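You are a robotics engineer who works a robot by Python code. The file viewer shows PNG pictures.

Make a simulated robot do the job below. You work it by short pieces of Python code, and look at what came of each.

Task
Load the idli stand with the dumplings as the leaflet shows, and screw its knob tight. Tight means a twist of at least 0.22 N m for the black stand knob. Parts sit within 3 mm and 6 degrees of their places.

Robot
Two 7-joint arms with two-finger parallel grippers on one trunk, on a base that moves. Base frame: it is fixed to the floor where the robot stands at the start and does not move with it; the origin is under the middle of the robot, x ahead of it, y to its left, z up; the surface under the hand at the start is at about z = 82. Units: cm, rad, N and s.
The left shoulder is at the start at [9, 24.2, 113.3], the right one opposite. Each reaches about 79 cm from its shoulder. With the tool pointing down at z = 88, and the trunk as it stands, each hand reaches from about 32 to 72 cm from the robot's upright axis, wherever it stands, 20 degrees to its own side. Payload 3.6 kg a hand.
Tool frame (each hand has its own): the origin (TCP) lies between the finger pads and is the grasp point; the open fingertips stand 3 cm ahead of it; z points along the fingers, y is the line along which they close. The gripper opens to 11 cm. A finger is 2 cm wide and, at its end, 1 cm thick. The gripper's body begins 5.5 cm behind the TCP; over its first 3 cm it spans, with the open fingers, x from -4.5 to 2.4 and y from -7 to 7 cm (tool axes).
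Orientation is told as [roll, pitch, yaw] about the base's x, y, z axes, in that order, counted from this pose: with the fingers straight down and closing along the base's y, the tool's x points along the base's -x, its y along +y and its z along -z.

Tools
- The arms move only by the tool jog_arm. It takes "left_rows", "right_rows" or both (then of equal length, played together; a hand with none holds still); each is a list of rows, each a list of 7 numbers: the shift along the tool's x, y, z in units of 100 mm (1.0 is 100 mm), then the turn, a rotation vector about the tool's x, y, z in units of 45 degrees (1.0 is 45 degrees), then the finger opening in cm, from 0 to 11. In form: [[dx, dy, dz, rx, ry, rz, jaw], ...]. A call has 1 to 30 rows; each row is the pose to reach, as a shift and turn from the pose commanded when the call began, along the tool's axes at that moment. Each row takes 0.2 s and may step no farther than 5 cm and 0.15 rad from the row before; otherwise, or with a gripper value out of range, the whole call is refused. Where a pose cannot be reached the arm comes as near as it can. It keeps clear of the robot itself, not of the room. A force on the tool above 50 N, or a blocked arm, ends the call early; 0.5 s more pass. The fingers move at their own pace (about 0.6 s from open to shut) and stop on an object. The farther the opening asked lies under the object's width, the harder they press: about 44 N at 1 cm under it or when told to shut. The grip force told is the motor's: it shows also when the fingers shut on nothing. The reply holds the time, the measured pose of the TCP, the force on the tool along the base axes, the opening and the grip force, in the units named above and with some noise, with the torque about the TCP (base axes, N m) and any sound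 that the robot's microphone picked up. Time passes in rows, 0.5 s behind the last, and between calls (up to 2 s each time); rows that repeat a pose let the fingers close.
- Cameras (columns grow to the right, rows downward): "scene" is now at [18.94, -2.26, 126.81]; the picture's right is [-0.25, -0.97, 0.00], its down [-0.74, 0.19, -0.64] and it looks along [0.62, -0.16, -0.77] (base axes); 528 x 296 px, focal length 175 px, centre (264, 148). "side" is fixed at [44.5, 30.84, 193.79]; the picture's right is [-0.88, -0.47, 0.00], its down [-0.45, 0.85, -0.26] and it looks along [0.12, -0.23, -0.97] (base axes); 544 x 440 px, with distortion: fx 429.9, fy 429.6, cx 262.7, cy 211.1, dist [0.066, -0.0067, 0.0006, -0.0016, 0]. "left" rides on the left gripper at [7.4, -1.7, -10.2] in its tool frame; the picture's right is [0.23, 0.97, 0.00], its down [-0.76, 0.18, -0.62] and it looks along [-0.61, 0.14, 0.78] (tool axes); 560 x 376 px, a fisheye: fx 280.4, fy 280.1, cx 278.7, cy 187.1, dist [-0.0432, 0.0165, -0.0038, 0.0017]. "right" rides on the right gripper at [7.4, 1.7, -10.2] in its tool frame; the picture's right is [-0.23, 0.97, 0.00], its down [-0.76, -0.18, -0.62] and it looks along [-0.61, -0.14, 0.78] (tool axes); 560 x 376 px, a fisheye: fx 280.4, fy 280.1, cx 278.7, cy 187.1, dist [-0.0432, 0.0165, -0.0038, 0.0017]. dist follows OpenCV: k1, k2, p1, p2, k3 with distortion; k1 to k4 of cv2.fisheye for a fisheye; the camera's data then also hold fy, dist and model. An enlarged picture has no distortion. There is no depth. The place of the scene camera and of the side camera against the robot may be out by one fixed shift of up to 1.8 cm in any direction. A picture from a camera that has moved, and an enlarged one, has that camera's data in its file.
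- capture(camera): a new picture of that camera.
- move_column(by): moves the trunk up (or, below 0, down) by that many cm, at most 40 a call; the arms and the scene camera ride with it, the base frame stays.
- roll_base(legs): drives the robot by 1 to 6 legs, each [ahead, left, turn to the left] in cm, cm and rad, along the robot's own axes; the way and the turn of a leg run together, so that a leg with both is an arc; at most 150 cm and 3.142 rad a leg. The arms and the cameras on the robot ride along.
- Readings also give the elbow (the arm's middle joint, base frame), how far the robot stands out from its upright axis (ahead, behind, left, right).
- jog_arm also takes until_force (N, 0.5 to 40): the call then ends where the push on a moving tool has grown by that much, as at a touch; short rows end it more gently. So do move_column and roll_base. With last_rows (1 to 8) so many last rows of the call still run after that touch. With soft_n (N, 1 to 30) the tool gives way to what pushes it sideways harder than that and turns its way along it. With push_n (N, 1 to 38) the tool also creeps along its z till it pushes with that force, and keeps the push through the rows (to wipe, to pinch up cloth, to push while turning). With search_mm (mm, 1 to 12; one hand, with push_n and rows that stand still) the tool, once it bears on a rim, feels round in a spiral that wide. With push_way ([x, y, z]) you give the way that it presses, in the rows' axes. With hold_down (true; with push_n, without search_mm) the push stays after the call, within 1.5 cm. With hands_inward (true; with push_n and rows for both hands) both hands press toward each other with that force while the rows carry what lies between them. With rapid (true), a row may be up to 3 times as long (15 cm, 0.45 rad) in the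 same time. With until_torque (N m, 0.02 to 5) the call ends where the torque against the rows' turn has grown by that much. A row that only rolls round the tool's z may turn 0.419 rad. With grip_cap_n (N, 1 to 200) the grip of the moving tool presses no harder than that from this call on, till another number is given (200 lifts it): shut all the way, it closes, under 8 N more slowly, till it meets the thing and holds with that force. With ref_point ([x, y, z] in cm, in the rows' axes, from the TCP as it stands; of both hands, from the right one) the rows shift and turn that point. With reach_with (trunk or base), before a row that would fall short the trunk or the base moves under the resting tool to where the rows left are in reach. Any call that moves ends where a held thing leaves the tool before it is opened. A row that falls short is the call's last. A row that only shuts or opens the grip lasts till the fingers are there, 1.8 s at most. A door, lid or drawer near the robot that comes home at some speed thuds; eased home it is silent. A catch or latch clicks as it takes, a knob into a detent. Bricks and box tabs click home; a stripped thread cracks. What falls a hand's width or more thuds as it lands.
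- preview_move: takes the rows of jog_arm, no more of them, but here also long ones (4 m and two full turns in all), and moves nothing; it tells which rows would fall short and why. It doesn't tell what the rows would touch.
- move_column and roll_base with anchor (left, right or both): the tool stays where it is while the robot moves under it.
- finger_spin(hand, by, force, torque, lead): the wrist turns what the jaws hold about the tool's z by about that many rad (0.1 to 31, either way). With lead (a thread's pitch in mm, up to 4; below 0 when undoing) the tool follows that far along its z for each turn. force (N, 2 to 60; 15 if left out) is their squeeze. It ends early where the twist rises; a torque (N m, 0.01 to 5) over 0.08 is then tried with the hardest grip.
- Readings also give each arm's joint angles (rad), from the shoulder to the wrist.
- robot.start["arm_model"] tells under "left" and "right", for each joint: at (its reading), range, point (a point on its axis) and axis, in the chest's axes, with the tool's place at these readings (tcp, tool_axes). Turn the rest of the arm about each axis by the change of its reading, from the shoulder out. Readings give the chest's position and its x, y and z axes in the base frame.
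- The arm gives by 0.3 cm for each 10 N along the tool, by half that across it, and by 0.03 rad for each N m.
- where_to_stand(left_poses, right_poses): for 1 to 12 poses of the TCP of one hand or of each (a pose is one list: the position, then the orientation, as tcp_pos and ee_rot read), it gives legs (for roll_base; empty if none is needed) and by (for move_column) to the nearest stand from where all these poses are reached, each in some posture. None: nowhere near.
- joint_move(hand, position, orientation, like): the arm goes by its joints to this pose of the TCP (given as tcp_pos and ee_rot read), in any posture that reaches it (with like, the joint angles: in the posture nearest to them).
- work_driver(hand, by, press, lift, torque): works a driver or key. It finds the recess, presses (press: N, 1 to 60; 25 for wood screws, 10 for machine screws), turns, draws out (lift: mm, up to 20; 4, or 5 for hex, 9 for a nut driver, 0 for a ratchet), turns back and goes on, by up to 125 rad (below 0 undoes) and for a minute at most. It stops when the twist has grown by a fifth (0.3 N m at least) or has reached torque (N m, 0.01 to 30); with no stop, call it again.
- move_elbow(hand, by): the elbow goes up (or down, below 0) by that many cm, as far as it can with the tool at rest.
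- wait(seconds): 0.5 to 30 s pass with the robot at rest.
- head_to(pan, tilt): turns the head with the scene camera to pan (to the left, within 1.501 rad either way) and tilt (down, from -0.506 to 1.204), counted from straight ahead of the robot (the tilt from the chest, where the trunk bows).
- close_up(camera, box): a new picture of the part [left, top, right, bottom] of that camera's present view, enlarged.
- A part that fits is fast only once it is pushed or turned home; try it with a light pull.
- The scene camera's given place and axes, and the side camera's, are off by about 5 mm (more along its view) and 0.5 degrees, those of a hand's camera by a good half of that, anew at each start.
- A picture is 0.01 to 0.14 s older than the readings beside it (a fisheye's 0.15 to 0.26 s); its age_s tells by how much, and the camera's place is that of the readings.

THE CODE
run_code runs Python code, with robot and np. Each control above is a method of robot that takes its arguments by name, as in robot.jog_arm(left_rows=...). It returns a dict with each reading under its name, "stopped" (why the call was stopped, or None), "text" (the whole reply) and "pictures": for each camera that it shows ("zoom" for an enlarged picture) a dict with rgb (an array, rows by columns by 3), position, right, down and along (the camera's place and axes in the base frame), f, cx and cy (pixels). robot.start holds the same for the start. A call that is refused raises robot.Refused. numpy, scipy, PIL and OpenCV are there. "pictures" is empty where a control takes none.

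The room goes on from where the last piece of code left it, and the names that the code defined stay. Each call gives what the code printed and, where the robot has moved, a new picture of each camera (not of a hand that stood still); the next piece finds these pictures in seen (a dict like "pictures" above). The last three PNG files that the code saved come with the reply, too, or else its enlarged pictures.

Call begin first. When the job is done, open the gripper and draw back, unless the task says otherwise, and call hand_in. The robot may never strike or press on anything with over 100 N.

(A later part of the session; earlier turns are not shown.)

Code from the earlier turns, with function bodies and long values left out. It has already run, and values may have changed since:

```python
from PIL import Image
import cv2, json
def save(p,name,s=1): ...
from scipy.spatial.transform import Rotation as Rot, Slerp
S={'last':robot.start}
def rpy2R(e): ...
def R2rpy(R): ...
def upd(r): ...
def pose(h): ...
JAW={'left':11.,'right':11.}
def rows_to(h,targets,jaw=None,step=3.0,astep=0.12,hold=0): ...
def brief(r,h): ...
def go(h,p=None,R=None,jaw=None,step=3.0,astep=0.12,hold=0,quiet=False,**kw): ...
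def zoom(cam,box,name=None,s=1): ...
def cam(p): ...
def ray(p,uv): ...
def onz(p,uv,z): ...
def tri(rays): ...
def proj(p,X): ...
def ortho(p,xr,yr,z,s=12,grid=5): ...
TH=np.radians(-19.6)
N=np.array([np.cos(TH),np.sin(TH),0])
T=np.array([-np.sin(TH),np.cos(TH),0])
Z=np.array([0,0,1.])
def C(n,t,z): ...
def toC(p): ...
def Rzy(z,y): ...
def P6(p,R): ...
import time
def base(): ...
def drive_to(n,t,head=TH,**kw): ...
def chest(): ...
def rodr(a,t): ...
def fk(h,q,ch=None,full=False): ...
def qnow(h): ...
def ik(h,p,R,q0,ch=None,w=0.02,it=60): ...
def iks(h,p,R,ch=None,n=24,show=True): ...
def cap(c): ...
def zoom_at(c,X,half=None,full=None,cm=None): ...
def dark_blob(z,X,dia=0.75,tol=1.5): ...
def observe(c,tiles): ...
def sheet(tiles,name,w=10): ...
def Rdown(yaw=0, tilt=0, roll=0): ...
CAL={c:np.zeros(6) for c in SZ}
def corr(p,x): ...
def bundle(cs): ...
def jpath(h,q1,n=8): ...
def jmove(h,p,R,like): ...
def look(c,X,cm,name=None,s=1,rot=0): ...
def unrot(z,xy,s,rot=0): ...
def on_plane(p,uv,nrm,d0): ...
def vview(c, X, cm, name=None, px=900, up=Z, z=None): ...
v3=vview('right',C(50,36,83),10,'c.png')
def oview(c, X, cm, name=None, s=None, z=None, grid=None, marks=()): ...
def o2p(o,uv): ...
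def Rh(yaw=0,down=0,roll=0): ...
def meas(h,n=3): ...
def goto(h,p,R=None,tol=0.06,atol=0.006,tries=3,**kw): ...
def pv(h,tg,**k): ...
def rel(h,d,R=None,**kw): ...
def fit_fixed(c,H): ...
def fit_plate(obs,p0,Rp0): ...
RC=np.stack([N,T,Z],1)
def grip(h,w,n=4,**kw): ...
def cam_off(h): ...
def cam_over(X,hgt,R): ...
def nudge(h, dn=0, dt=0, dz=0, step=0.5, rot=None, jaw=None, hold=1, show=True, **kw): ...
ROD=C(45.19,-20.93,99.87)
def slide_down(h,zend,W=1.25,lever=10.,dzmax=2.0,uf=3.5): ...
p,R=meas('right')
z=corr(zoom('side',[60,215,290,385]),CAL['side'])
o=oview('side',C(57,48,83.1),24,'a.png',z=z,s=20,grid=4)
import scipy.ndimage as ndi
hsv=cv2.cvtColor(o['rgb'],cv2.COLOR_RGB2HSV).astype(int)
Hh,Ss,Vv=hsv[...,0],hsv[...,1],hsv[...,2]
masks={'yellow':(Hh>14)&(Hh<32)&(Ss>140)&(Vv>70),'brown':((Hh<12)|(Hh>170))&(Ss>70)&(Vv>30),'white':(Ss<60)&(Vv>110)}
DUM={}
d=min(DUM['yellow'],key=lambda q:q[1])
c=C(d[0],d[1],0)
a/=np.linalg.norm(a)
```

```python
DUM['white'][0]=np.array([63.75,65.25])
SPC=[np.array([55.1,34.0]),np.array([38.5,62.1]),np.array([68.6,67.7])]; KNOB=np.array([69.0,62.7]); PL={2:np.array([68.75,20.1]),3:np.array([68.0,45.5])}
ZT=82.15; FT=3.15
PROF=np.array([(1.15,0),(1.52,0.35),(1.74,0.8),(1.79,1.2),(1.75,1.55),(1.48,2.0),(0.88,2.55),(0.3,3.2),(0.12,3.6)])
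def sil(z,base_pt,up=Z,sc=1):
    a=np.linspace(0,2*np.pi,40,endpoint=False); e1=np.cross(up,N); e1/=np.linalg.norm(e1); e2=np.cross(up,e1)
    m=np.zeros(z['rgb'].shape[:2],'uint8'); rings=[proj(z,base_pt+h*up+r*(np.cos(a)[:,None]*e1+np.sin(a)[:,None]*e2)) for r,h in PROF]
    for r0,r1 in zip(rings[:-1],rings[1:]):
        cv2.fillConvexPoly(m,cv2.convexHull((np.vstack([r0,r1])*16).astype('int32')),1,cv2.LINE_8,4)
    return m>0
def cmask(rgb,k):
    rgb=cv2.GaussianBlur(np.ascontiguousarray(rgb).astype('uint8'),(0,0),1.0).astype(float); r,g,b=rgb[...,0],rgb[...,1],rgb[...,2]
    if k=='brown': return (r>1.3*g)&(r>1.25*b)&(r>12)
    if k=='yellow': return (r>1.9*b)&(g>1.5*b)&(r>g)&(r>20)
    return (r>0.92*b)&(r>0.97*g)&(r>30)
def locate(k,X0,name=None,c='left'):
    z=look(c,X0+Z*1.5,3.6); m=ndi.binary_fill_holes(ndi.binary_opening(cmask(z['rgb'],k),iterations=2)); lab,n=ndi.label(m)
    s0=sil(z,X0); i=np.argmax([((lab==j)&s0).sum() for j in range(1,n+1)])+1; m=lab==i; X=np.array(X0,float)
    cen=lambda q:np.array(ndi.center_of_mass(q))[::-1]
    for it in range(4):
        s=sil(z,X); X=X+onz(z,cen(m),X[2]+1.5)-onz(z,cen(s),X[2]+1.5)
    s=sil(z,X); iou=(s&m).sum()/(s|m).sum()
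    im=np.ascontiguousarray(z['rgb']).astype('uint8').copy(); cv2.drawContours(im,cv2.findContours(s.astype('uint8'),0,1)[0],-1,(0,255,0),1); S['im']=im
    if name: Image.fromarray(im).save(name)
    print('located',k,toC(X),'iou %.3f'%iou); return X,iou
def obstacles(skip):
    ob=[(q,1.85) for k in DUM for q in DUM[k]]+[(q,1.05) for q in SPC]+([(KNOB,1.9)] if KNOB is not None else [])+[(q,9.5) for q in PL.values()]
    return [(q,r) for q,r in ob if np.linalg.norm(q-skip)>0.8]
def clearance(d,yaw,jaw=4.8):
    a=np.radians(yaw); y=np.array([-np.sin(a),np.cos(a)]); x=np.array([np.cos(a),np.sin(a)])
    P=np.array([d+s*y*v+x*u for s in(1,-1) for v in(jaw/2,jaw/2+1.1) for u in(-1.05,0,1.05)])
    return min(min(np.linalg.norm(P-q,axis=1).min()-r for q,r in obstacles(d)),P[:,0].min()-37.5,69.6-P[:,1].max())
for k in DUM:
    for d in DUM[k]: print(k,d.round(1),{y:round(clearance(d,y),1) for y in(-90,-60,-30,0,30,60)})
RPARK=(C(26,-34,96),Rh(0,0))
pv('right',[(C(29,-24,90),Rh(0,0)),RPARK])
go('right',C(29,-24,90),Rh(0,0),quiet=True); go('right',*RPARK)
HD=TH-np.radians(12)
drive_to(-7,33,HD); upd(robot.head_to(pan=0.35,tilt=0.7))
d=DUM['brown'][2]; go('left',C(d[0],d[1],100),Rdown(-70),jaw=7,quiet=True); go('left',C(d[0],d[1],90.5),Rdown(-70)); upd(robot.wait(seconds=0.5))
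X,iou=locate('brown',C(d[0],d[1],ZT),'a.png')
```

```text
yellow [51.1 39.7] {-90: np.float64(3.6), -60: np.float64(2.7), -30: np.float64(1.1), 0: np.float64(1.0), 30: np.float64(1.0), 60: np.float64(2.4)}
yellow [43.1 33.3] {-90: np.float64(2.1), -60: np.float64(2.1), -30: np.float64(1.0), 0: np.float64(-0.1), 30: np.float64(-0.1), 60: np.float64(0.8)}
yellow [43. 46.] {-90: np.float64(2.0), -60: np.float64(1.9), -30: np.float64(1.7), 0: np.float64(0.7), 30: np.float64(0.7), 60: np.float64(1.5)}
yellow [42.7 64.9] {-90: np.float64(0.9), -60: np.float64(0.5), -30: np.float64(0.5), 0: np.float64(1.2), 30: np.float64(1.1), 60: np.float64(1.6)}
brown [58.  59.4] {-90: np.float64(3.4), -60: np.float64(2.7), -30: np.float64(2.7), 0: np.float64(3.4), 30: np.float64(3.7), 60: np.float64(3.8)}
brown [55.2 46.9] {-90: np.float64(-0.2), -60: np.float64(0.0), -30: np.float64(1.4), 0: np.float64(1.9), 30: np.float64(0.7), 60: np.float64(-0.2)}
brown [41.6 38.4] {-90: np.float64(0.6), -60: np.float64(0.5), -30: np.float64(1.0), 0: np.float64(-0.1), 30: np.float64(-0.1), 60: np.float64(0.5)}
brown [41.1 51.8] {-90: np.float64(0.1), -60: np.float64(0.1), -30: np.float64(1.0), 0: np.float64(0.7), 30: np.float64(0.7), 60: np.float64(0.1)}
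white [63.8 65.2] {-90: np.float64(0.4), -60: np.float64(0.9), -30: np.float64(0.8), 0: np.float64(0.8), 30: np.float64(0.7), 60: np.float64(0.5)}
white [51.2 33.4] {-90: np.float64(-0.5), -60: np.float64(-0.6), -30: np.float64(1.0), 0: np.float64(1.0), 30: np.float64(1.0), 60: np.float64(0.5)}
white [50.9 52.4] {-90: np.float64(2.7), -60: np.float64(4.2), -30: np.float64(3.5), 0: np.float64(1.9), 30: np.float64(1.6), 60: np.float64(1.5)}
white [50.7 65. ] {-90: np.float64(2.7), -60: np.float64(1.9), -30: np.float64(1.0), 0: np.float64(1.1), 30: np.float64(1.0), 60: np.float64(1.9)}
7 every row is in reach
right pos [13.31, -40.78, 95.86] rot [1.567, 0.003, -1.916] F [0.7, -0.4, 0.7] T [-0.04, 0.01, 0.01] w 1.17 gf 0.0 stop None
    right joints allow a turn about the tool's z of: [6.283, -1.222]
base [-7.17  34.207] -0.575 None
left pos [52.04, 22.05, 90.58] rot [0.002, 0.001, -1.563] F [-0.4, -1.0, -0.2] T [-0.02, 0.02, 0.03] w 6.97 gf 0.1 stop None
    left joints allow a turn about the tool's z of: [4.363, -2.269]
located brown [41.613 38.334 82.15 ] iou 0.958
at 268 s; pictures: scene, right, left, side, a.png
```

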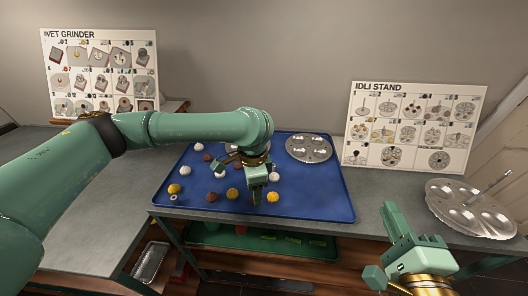

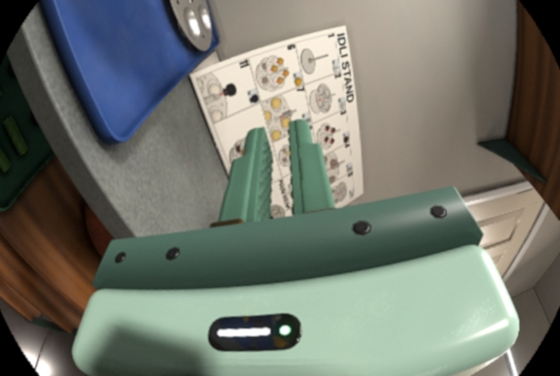

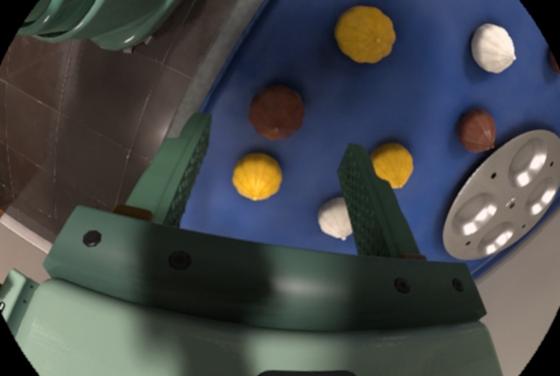

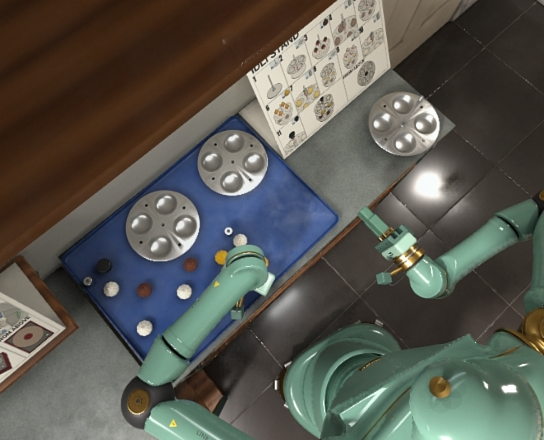

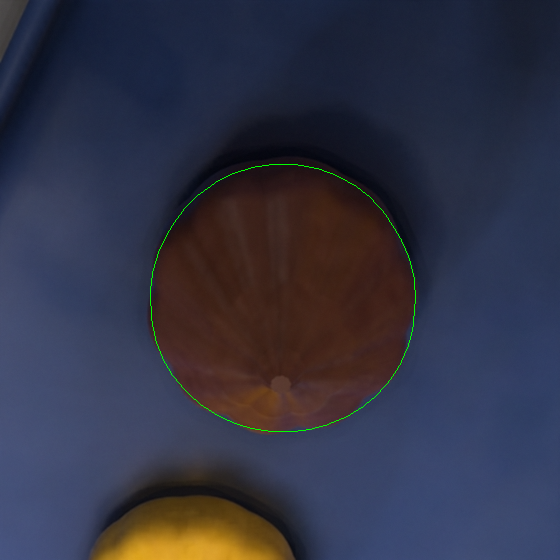

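```python
GH=0.75   # fingertip height over the dumpling's base
def pick(k,idx,yaw,lift=True):
    d=DUM[k][idx]; R=Rdown(yaw); X=C(d[0],d[1],ZT)
    p,_=pose('left')
    if np.linalg.norm((p-X)[:2])>2: go('left',X+Z*17,R,jaw=7,quiet=True)
    r=go('left',X+Z*8.3,R,jaw=7,quiet=True); 
    if 'out of reach' in r['text']: brief(r,'left'); raise RuntimeError('reach')
    upd(robot.wait(seconds=0.5)); X,iou=locate(k,X)
    assert iou>0.88 and np.linalg.norm(toC(X)[:2]-d)<0.8
    p,_=pose('left'); e=toC(X+Z*(GH+FT)-p)
    nudge('left',e[0],e[1],-0.5,jaw=4.8,hold=3,show=False)
    r=nudge('left',0,0,e[2]+0.5,step=0.4,until_force=4)
    assert not r['stopped']
    S['pz']=pose('left')[0][2]
    r=upd(robot.jog_arm(left_rows=[[0,0,0,0,0,0,0.]]*6,grip_cap_n=4)); JAW['left']=0
    for i in range(3):
        w0=r['left_grip_width']; r=upd(robot.wait(seconds=0.6))
        if abs(r['left_grip_width']-w0)<0.03: break
    print('grip',r['left_grip_width'],r['left_grip_force'],toC(r['left_wrist_force']))
    assert 3.0<r['left_grip_width']<3.9
    DUM[k][idx]=np.array([-100.,-100.])
    if lift:
        nudge('left',0,0,3,step=0.5,show=False); r=nudge('left',0,0,14,step=2)
pick('brown',2,-35)
p,R=pose('left'); zz=look('left',p+R[:,2]*2.4,3.6); im=np.ascontiguousarray(zz['rgb']).astype('uint8').copy()
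s=sil(zz,p+R[:,2]*(FT+GH)); cv2.drawContours(im,cv2.findContours(s.astype('uint8'),0,1)[0],-1,(0,255,0),1); Image.fromarray(im).save('a.png')
look('scene',p+R[:,2]*2.4,4,'b.png',2);
```

```text
located brown [41.57  38.201 82.15 ] iou 0.947
left [41.698 37.914 86.   ] moved [ 0.02 -0.14 -3.98] F [-0.5 -0.5  0.4] T [ 0.01 -0.06 -0.01] w 4.8  
grip 3.41 6.9 [ 1.238 -0.196 -0.6  ]
left [ 41.647  38.087 103.28 ] moved [-0.1  -0.01 14.3 ] F [-0.   0.3 -0.8] T [ 0.01 -0.03  0.  ] w 3.41
at 280 s; pictures: scene, left, side, a.png, b.png
```

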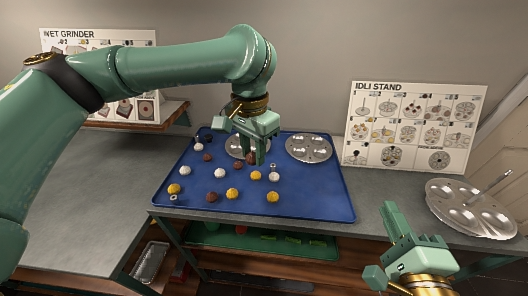

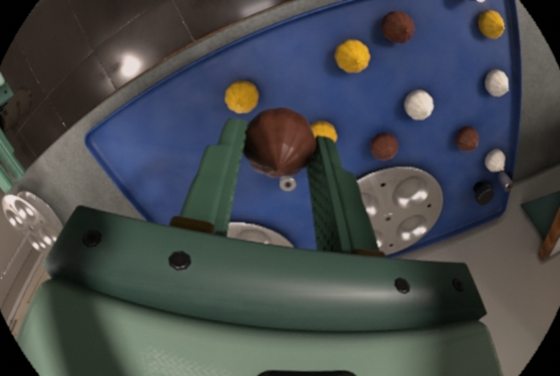

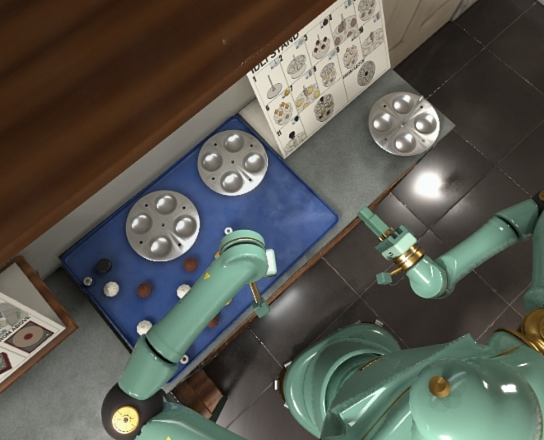

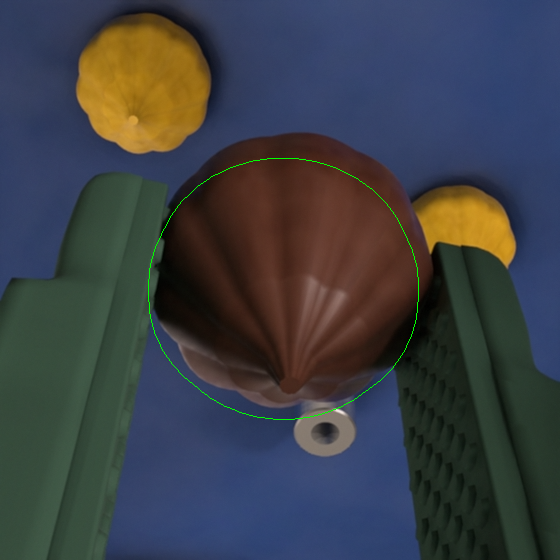

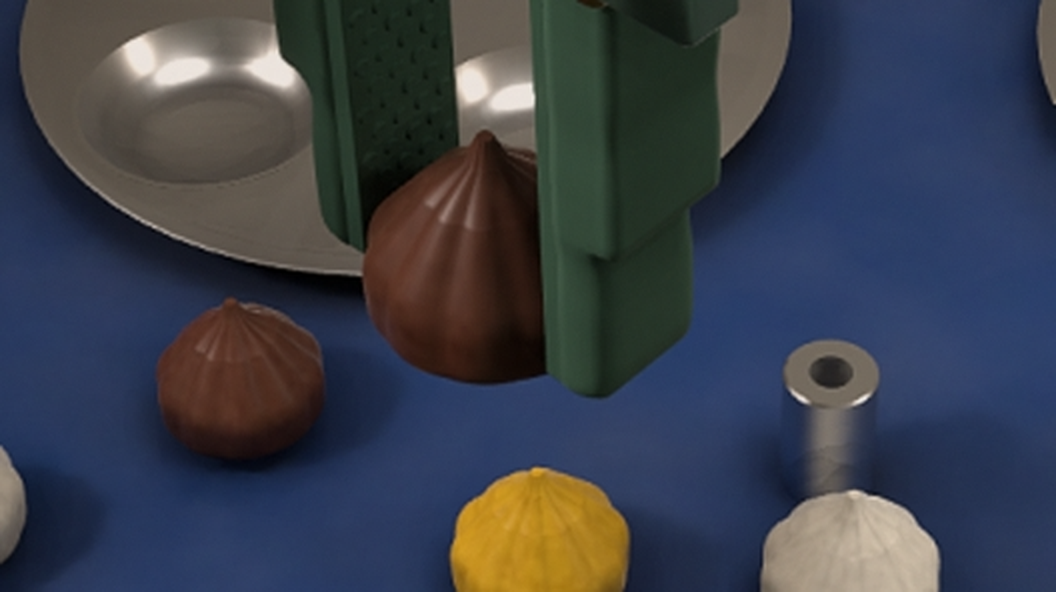

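```python
def inhand(k,show=None):
    p,R=pose('left'); dz=S['pz']-ZT
    X,iou=locate(k,p+R[:,2]*dz,show); return R.T@(X-p)
print(inhand('brown'))
go('left',C(40,42,108),Rdown(-35),quiet=True)
STAND=(-11,-10,HD)
drive_to(*STAND); upd(robot.head_to(pan=0.0,tilt=0.65))
ROD=C(45.23,-20.97,99.87); PLATE={'c':ROD[:2].copy(),'z':85.93,'yaw':0.35}
def cup(i,P=None):
    P=P or PLATE; a=np.radians(P['yaw']+45+90*i); return np.r_[P['c'],P['z']]+5.7*(np.cos(a)*N+np.sin(a)*T)
# tool +x points (yaw+180); rod is wanted 30 deg from +x toward tool +y
for i in range(4):
    a=PLATE['yaw']+45+90*i; yaw=(a+30+240)%360-240; R=Rdown(yaw); print(i,toC(cup(i)),yaw,R.T@(np.r_[ROD[:2],cup(i)[2]]-cup(i)))
    pv('left',[(C(40,0,110),Rdown(-35+(yaw+35)/2)),(cup(i)+Z*22,R),(cup(i)+Z*3,R)])
```

```text
located brown [41.364 38.582 99.43 ] iou 0.788
[0.516 0.265 3.848]
base [-10.682 -10.396] -0.552 None
0 [ 49.236 -16.915  85.93 ] 75.35000000000002 [4.936 2.85  0.   ]
24 every row is in reach
1 [ 41.175 -16.964  85.93 ] -194.64999999999998 [4.936 2.85  0.   ]
10 every row is in reach
2 [ 41.224 -25.025  85.93 ] -104.64999999999998 [4.936 2.85  0.   ]
22 every row is in reach
3 [ 49.285 -24.976  85.93 ] -14.649999999999977 [4.936 2.85  0.   ]
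18 every row is in reach
at 286 s; pictures: scene, right, left, side, 500_zoom.png
```

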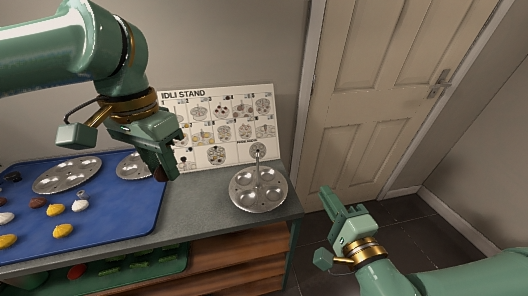

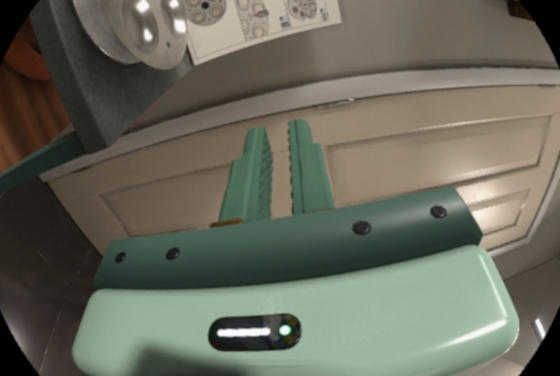

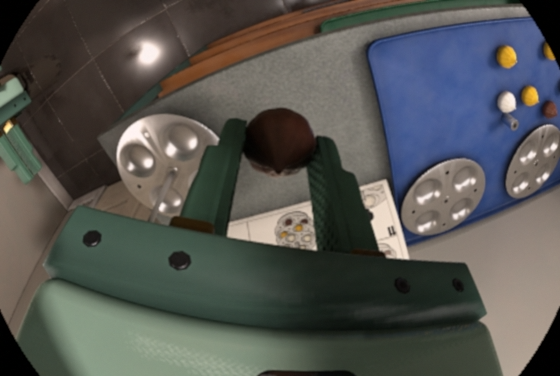

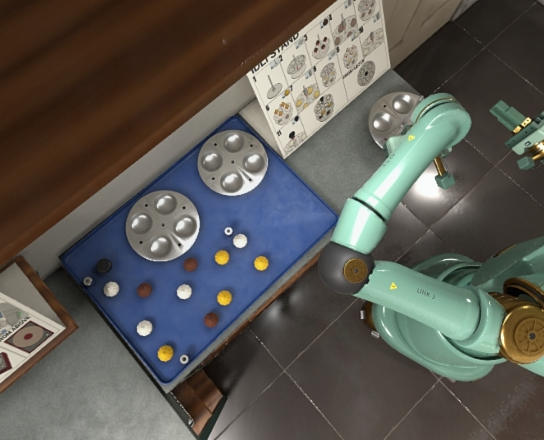

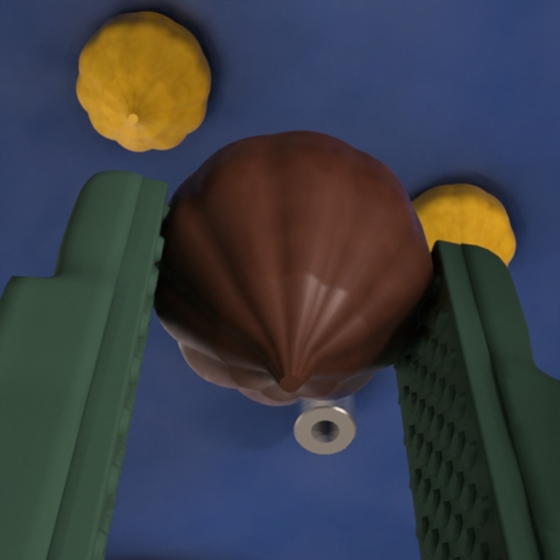

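```python
def grads(rgb,sg):
    f=np.log(np.ascontiguousarray(rgb).astype('float32')+12); f=cv2.GaussianBlur(f,(0,0),sg)
    return cv2.Sobel(f,cv2.CV_32F,1,0,ksize=3)/8,cv2.Sobel(f,cv2.CV_32F,0,1,ksize=3)/8
def edge_score(G,P,Nn,clip):
    m=P.astype('float32').reshape(-1,1,2); sh=P.shape[:-1]
    out=[]
    for i in range(0,len(m),30000):
        mm=m[i:i+30000]; gx=cv2.remap(G[0],mm[...,0],mm[...,1],cv2.INTER_LINEAR)[:,0]; gy=cv2.remap(G[1],mm[...,0],mm[...,1],cv2.INTER_LINEAR)[:,0]
        n=np.broadcast_to(Nn,P.shape).reshape(-1,2)[i:i+30000]
        gn=np.linalg.norm(gx*n[:,:1]+gy*n[:,1:],axis=1); gt=np.linalg.norm(-gx*n[:,1:]+gy*n[:,:1],axis=1)
        out.append(np.tanh(np.maximum(gn-1.5*gt,0)/clip))
    return np.concatenate(out).reshape(sh).mean(-1)
PROF[:,0]*=1.012
def locate(k,X0,name=None,c='left',rng=0.7):
    z=look(c,X0+Z*1.5,3.6); X=np.array(X0,float); G=grads(z['rgb'],2.5); sc=z['f']/((X+Z*1.3-z['position'])@z['along'])
    for it,(rr,st) in enumerate(((rng*sc,2.),(4,0.5))):
        s=sil(z,X); ct=max(cv2.findContours(s.astype('uint8'),0,1)[0],key=len)[:,0].astype(float)[::4]
        tg=np.roll(ct,-3,0)-np.roll(ct,3,0); nn=np.stack([tg[:,1],-tg[:,0]],1); nn/=np.linalg.norm(nn,axis=1)[:,None]
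        a=np.arange(-rr,rr+0.1,st); D=np.stack(np.meshgrid(a,a),-1).reshape(-1,2)
        e=edge_score(G,ct[None]+D[:,None],nn,0.06); d=D[e.argmax()]; c0=ct.mean(0)
        X=X+onz(z,c0+d,X[2]+1.4)-onz(z,c0,X[2]+1.4)
    im=np.ascontiguousarray(z['rgb']).astype('uint8').copy(); cv2.drawContours(im,cv2.findContours(sil(z,X).astype('uint8'),0,1)[0],-1,(0,255,0),1)
    cv2.drawMarker(im,tuple(int(round(q)) for q in proj(z,X+Z*3.6)[0]),(0,255,0),cv2.MARKER_CROSS,7); S['im']=im; S['z']=z
    if name: Image.fromarray(im).save(name)
    print('located',k,toC(X),'score %.2f'%e.max()); return X,e.max()
def find_plate(P,name=None,c='left',about=None,cm=10.5,rng=0.8,yr=3.,z=None):
    X=np.r_[P['c'],P['z']]; z=z or look(c,X if about is None else about,cm); o=oview(c,X,11,z=z,s=36); G=grads(o['rgb'],1.3); s=o['s']
    pts=[];nr=[]
    def circ(cx,cy,r,n):
        a=np.linspace(0,2*np.pi,n,endpoint=False); u=np.stack([np.cos(a),np.sin(a)],1); pts.append(np.array([cx,cy])+r*u); nr.append(u)
    for i in range(4):
        a=np.pi/4+i*np.pi/2; circ(5.7*np.cos(a),5.7*np.sin(a),3.06,70); circ(7*np.cos(a-np.pi/4),7*np.sin(a-np.pi/4),0.39,24)
    circ(0,0,9.5,200); pts=np.vstack(pts); nr=np.vstack(nr); best=np.array([0,0,P['yaw']],float)
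    topx=lambda q:np.stack([-q[...,1],-q[...,0]],-1)
    for rr,st,ya,ys in((rng,0.07,yr,0.6),(0.08,0.02,0.6,0.15)):
        a=np.arange(-rr,rr+1e-6,st); D=best[:2]+np.stack(np.meshgrid(a,a),-1).reshape(-1,2); res=[]
        for y in best[2]+np.arange(-ya,ya+1e-6,ys):
            M=Rot.from_euler('z',y,degrees=True).as_matrix()[:2,:2]
            e=edge_score(G,o['k']/2+s*topx((pts@M.T)[None]+D[:,None]),topx(nr@M.T),0.05); res.append((e.max(),*D[e.argmax()],y))
        b=max(res); best=np.array(b[1:])
    M=Rot.from_euler('z',best[2],degrees=True).as_matrix()[:2,:2]; im=o['rgb'].copy()
    for q in o['k']/2+s*topx(pts@M.T+best[:2]): cv2.circle(im,(int(round(q[0])),int(round(q[1]))),1,(255,0,0),-1)
    S['pim']=im
    if name: Image.fromarray(im).save(name)
    Q={'c':(X+best[0]*N+best[1]*T)[:2],'z':P['z'],'yaw':best[2]}; print('plate at',toC(np.r_[Q['c'],0])[:2],'yaw %.2f score %.2f'%(best[2],b[0])); return Q
go('right',C(27,-28,88),Rh(0,0),quiet=True)
R=Rdown(-104.65); go('left',C(40,-5,110),R,quiet=True); go('left',cup(2)+Z*21,R,quiet=True)
r=go('left',cup(2)+Z*6,R,step=1,until_force=4)
upd(robot.wait(seconds=0.5)); print(inhand('brown','a.png'))
Q=find_plate(PLATE,'b.png',about=cup(2)*0.6+0.4*np.r_[PLATE['c'],PLATE['z']],cm=8)
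v=vview('right',cup(2)+Z*2,5,'c.png')
```

```text
left pos [30.47, -37.41, 91.81] rot [0.0, 0.0, -2.17] F [-1.5, 0.0, -0.3] T [-0.02, -0.02, 0.0] w 3.41 gf 6.6 stop None
    left joints allow a turn about the tool's z of: [3.491, -3.316]
located brown [ 41.239 -24.555  87.94 ] score 0.75
[ 0.439 -0.127  3.85 ]
plate at [ 45.04 -20.84] yaw 0.35 score 0.43
at 299 s; pictures: scene, right, left, side, a.png, b.png, c.png
```

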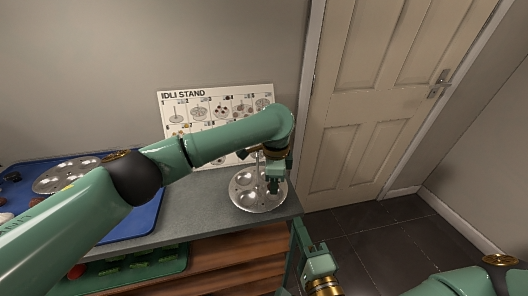

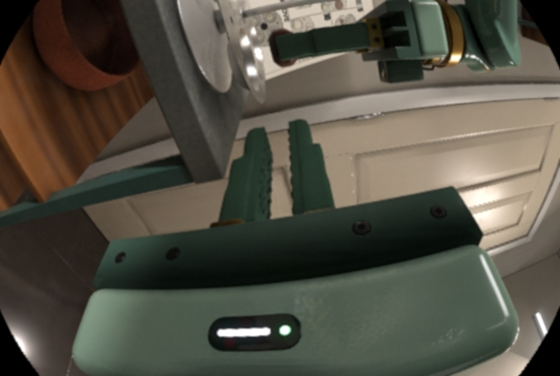

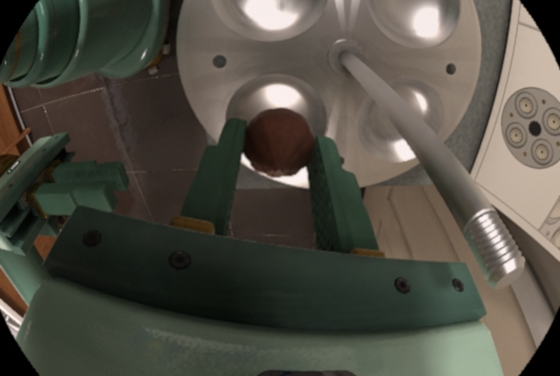

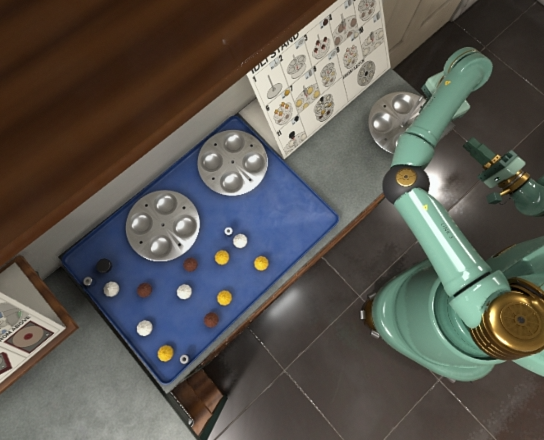

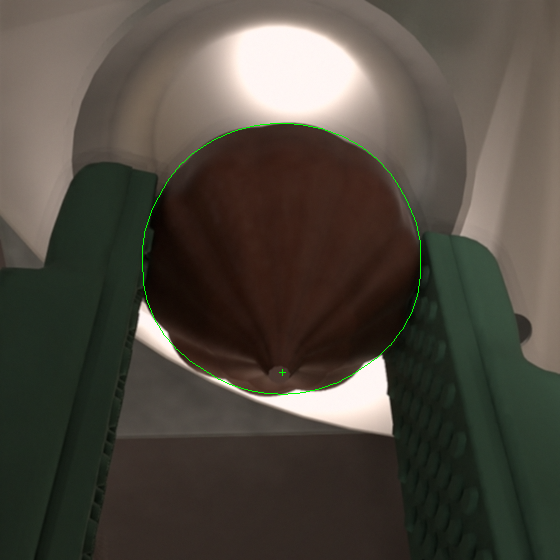

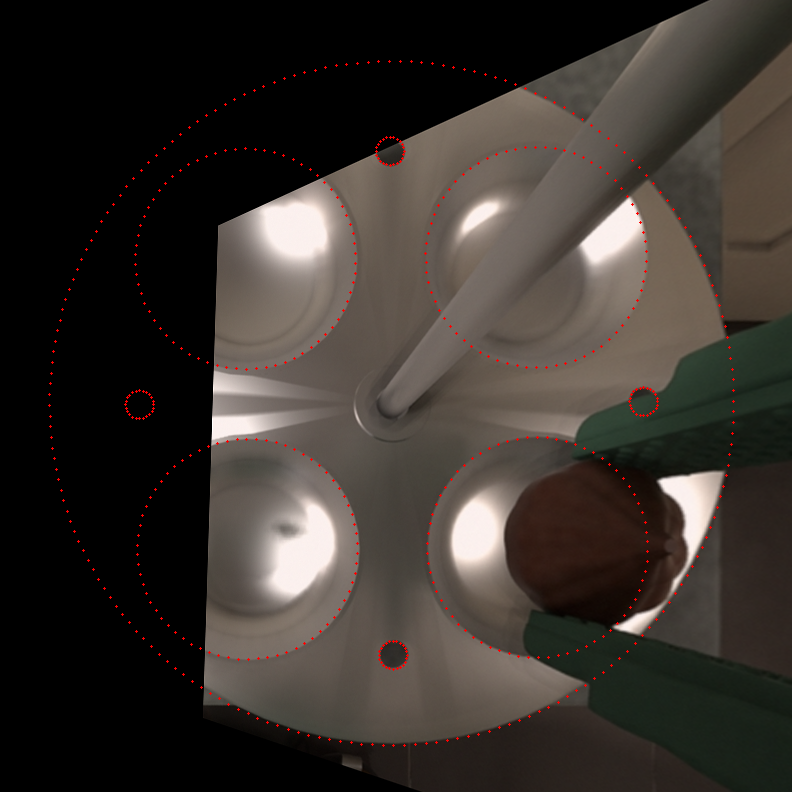

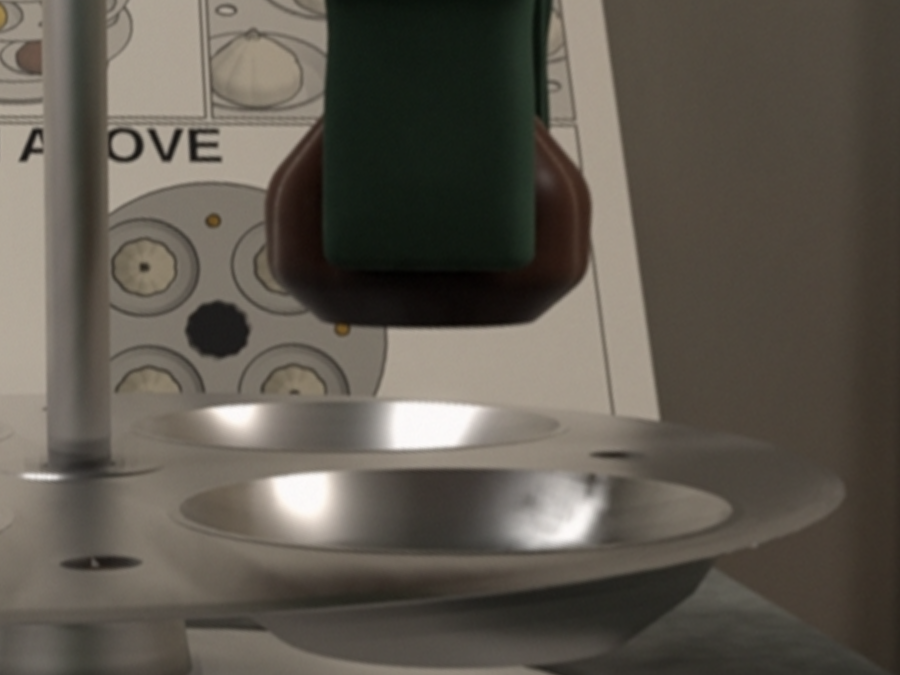

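```python
def servo(k,i,dz,names=(None,None)):
    upd(robot.wait(seconds=0.5)); p,R=pose('left')
    X,sc=locate(k,p+R@np.array([S.get('ox',0.3),0,S['pz']-ZT]),names[0])
    Q=find_plate(PLATE,names[1],about=cup(i)*0.6+0.4*np.r_[PLATE['c'],PLATE['z']],cm=8); e=toC(cup(i,Q)-X)
    print('  off',e[:2].round(2),'in hand',(R.T@(X-p)).round(2),'tips over plate %.2f'%(p[2]-FT-PLATE['z'])); PLATE['yaw']=Q['yaw']
    assert np.linalg.norm(e[:2])<0.9 and sc>0.35
    return e,p
e,p=servo('brown',2,0)
nudge('left',e[0],e[1],0,show=False); nudge('left',0,0,PLATE['z']+FT+0.2-p[2],step=0.25,until_force=3)
e,p=servo('brown',2,0,('a.png','b.png')); v=vview('right',cup(2)+Z*0.5,5,'c.png')
```

```text
located brown [ 41.236 -24.558  87.94 ] score 0.76
plate at [ 45.02 -20.84] yaw 0.35 score 0.43
  off [-0.22 -0.34] in hand [ 0.43 -0.13  3.85] tips over plate 2.71
left [ 41.085 -25.41   89.21 ] moved [ 0.04  0.1  -2.52] F [-0.4  0.6 -0.7] T [-0.01 -0.01  0.  ] w 3.41  
located brown [ 41.116 -24.947  85.37 ] score 0.64
plate at [ 45.15 -20.84] yaw 0.50 score 0.34
  off [0.04 0.04] in hand [ 0.46 -0.07  3.85] tips over plate 0.14
at 304 s; pictures: scene, left, side, a.png, b.png, c.png
```

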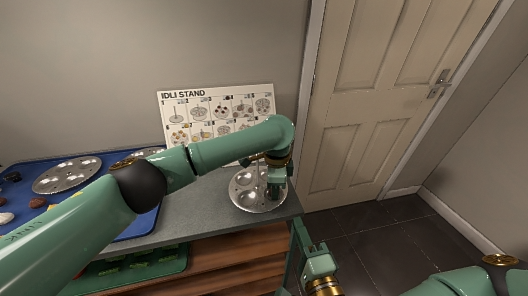

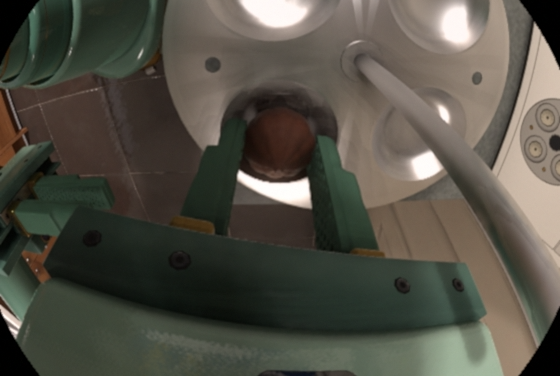

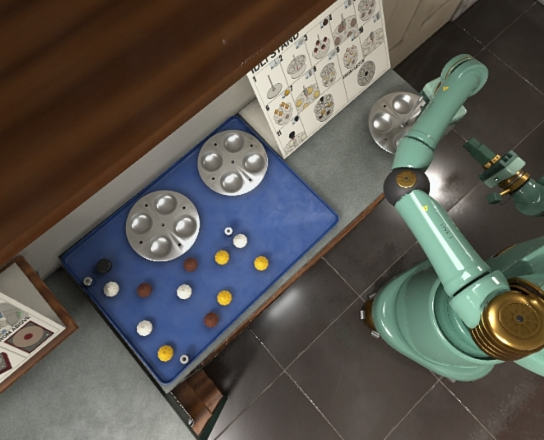

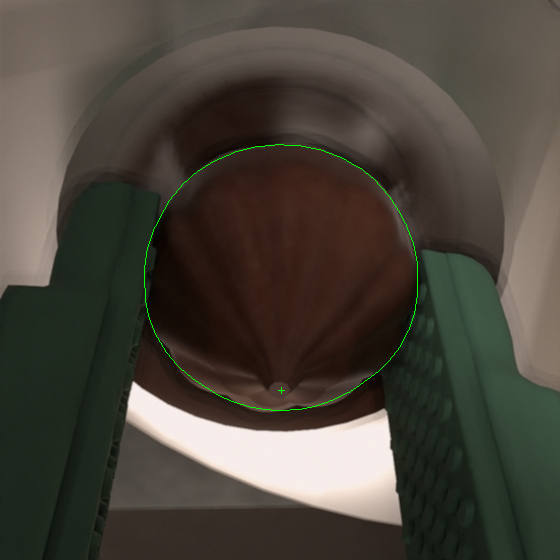

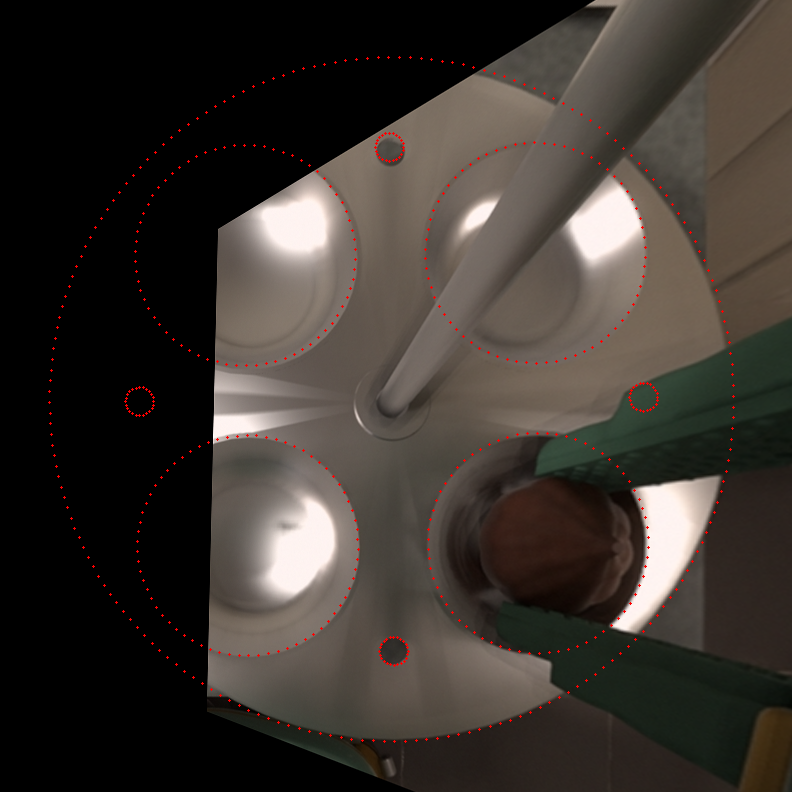

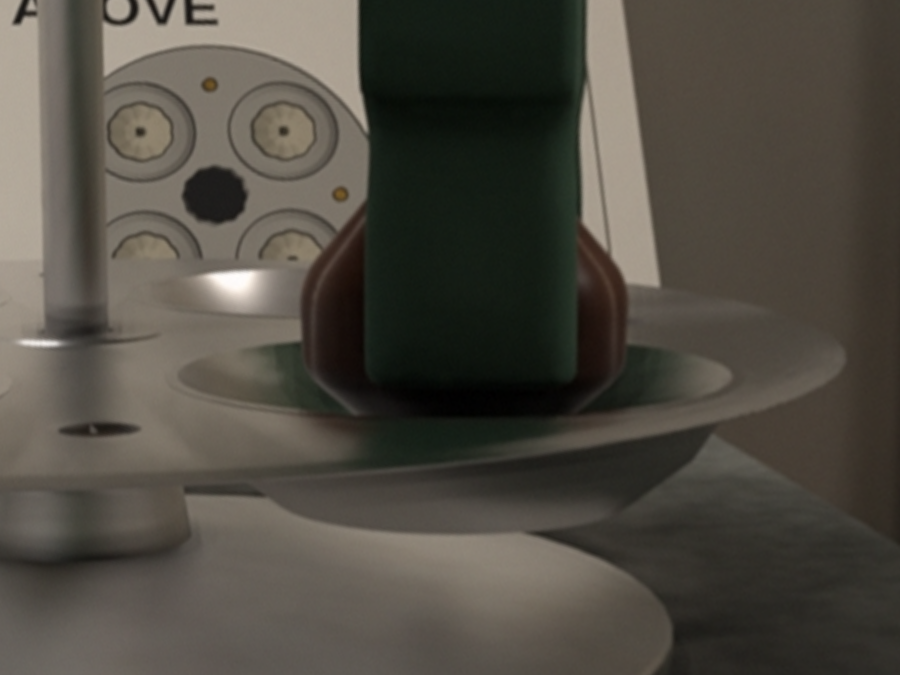

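```python
nudge('left',0.02,0.06,-0.4,step=0.08,until_force=2.5); v=vview('right',cup(2)+Z*0.5,5,'a.png')
w=S['last']['left_grip_width']
grip('left',w+0.6,6); v=vview('right',cup(2)+Z*0.5,5,'b.png')
nudge('left',0,0,1,step=0.25,show=False); nudge('left',0,0,3,step=0.6,jaw=5.5)
def check(k,i,names=(None,None)):
    upd(robot.wait(seconds=0.5))
    Q=find_plate(PLATE,names[1],about=cup(i)*0.6+0.4*np.r_[PLATE['c'],PLATE['z']],cm=8)
    X,sc=locate(k,cup(i,Q)-Z*1.3,names[0]); print('  RESULT cup',i,'off',toC(X-cup(i,Q))[:2].round(2)); return Q
Q=check('brown',2,('c.png',None))
```

```text
left [ 41.332 -25.269  88.86 ] moved [ 0.25  0.14 -0.36] F [-0.4 -0.7  0.7] T [-0.01  0.01  0.  ] w 3.41  
left pos [30.45, -37.68, 88.85] rot [-0.002, -0.001, -2.165] F [0.0, 0.1, 0.3] T [-0.05, -0.03, -0.02] w 4.0 gf 0.0 stop None
    left joints allow a turn about the tool's z of: [3.316, -3.316]
left [ 40.945 -25.556  92.84 ] moved [-0.17 -0.28  2.94] F [-0.9 -0.  -0.6] T [ 0.02 -0.    0.  ] w 5.49  
plate at [ 45.2  -20.72] yaw -1.60 score 0.35
located brown [ 41.067 -24.947  84.63 ] score 0.77
  RESULT cup 2 off [ 0.01 -0.31]
at 310 s; pictures: scene, left, side, a.png, b.png, c.png
```

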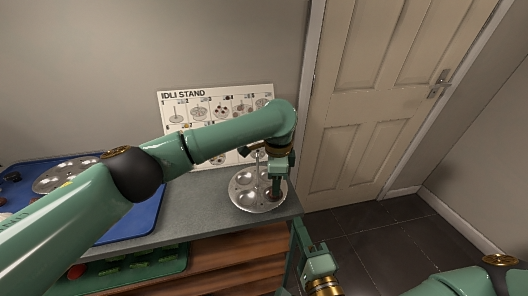

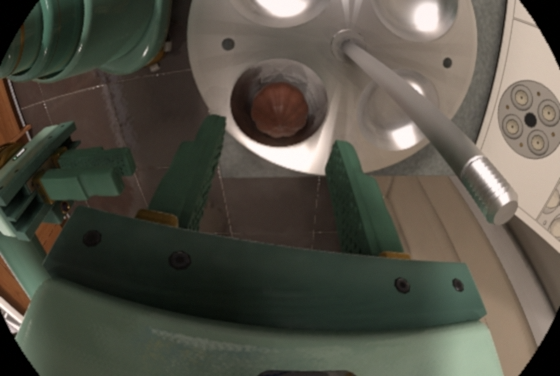

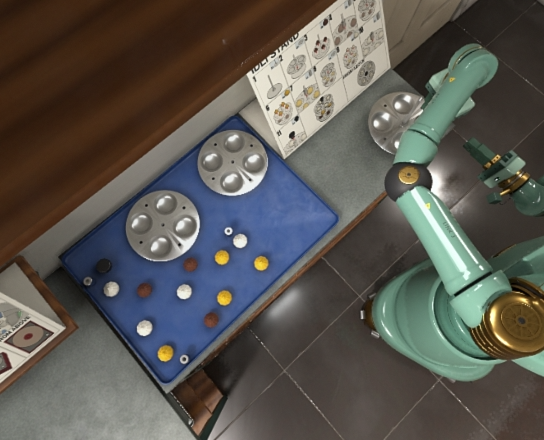

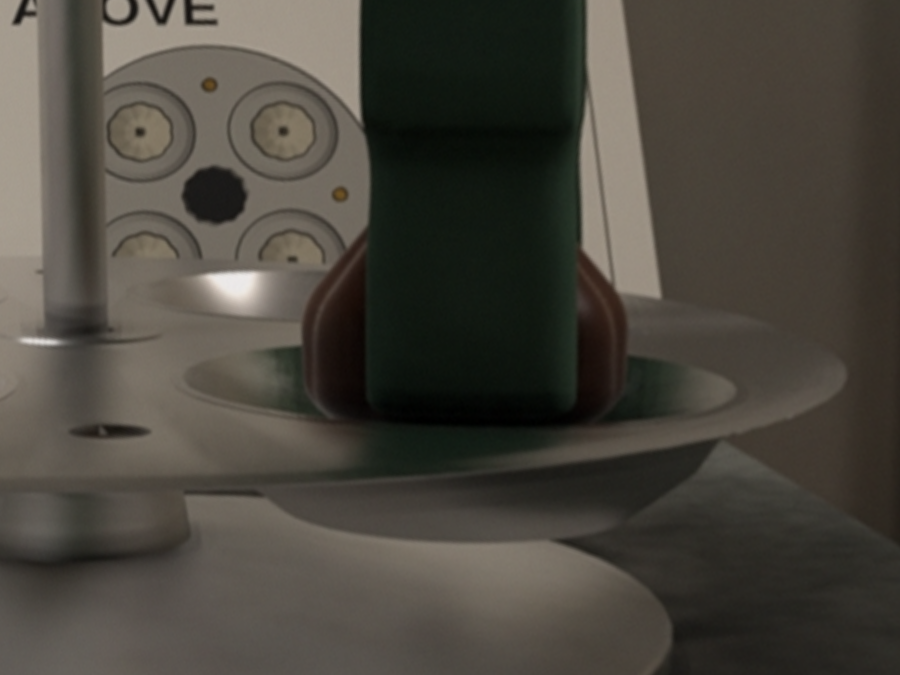

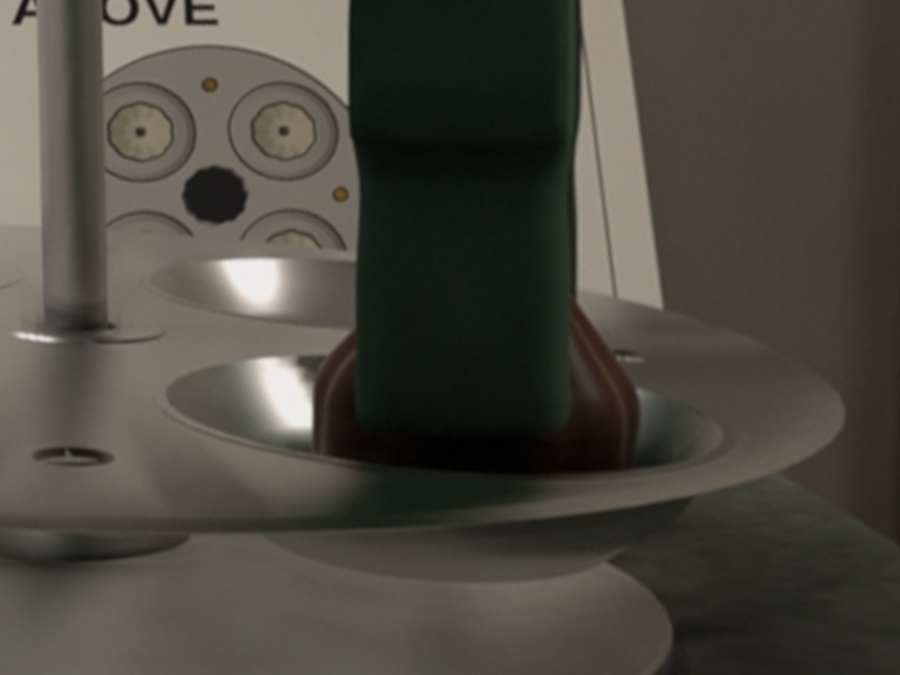

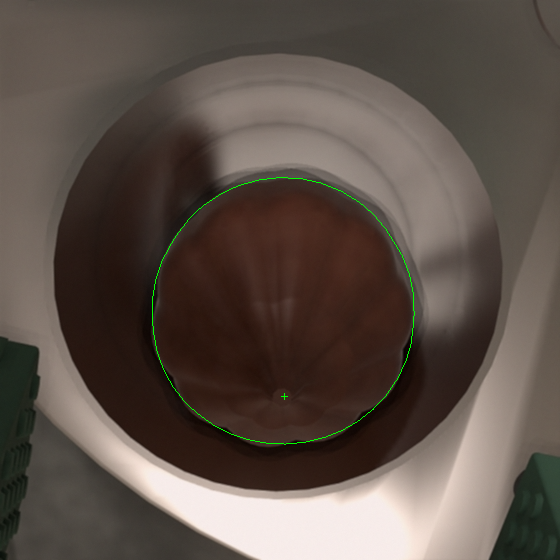

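```python
from scipy.ndimage import map_coordinates
def plate_model():
    pts=[];nr=[]
    def circ(cx,cy,r,n,z=0):
        a=np.linspace(0,2*np.pi,n,endpoint=False); u=np.stack([np.cos(a),np.sin(a),0*a],1); pts.append(np.array([cx,cy,z])+r*u); nr.append(u)
    for i in range(4):
        a=np.pi/4+i*np.pi/2; circ(5.7*np.cos(a),5.7*np.sin(a),3.06,72); circ(7*np.cos(a-np.pi/4),7*np.sin(a-np.pi/4),0.39,24,-0.04)
    circ(0,0,9.5,200,-0.03); circ(0,0,1.06,30,0.03)
    return np.vstack(pts),np.vstack(nr)
MP,MN=plate_model()
def plate_T(P):
    R=RC@Rot.from_rotvec(np.radians([P.get('rx',0),P.get('ry',0),0])).as_matrix()@Rot.from_euler('z',P['yaw'],degrees=True).as_matrix()
    return np.r_[P['c'],P['z']],R
def cup(i,P=None,dz=0):
    c,R=plate_T(P or PLATE); a=np.pi/4+i*np.pi/2; return c+R@np.array([5.7*np.cos(a),5.7*np.sin(a),dz])
from scipy.optimize import minimize
def fit_plate6(P,z,name=None,starts=None,zs=0.12):
    def mk(x): return {'c':P['c']+(x[0]*N+x[1]*T)[:2],'z':P['z']+x[2],'rx':x[3],'ry':x[4],'yaw':P['yaw']+x[5]}
    H,W=z['rgb'].shape[:2]; sc=np.array([1,1,1,6,6,6.])
    def cost(y,G):
        x=y*sc; c,R=plate_T(mk(x)); X=c+MP@R.T; uv=proj(z,X); n=proj(z,X+0.02*np.cross(Z,MN)@R.T)-uv; n=np.stack([n[:,1],-n[:,0]],1); n/=np.linalg.norm(n,axis=1)[:,None]
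        ok=(uv[:,0]>2)&(uv[:,0]<W-3)&(uv[:,1]>2)&(uv[:,1]<H-3)
        e=edge_score(G,uv[ok][None],n[ok],G[2])[0]*ok.sum()/len(ok)
        return -e+0.004*(x[2]/zs)**2+0.002*(x[0]**2+x[1]**2)/0.09+0.01*max(0,np.hypot(x[3],x[4])-5.5)**2
    Gs=[grads(z['rgb'],s)+(c,) for s,c in((4,0.015),(2,0.03),(1.1,0.05))]; res=[]
    for t0 in starts or [(0,0)]+[(4*np.cos(a),4*np.sin(a)) for a in np.arange(8)*np.pi/4]:
        y=np.r_[0,0,0,t0,0]/sc
        for G,st in zip(Gs,(0.2,0.1,0.05)):
            o=minimize(cost,y,args=(G,),method='Nelder-Mead',options={'initial_simplex':np.vstack([y,y+st*np.eye(6)]),'xatol':0.004,'fatol':2e-4,'maxfev':260}); y=o.x
        res.append((o.fun,y*sc))
    f,x=min(res,key=lambda r:r[0]); Q=mk(x); c,R=plate_T(Q); im=np.ascontiguousarray(z['rgb']).astype('uint8').copy()
    for q in proj(z,c+MP@R.T):
        if 0<=q[0]<W and 0<=q[1]<H: im[int(round(min(q[1],H-1))),int(round(min(q[0],W-1)))]=(255,0,0)
    S['pim']=im
    if name: Image.fromarray(im).resize((W*3//2,H*3//2)).save(name)
    print('plate',toC(c).round(2),'tilt %.1f %.1f yaw %.2f score %.2f'%(Q['rx'],Q['ry'],Q['yaw'],-f)); return Q
t0=time.time()
zz=look('left',cup(2)*0.5+0.5*np.r_[PLATE['c'],PLATE['z']],9)
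Q=fit_plate6(PLATE,zz,'a.png'); print(time.time()-t0)
X,sc=locate('brown',cup(2,Q,-1.28)); print(toC(X-cup(2,Q,-1.28)))
v=vview('right',cup(2)+Z*0.5,7,'b.png')
```

```text
plate [ 45.16 -20.8   85.77] tilt 0.1 -0.0 yaw -1.76 score 0.55
4.167256832122803
located brown [ 41.041 -25.032  84.486] score 0.76
[ 0.028 -0.333  0.   ]
at 310 s; pictures: a.png, b.png
```

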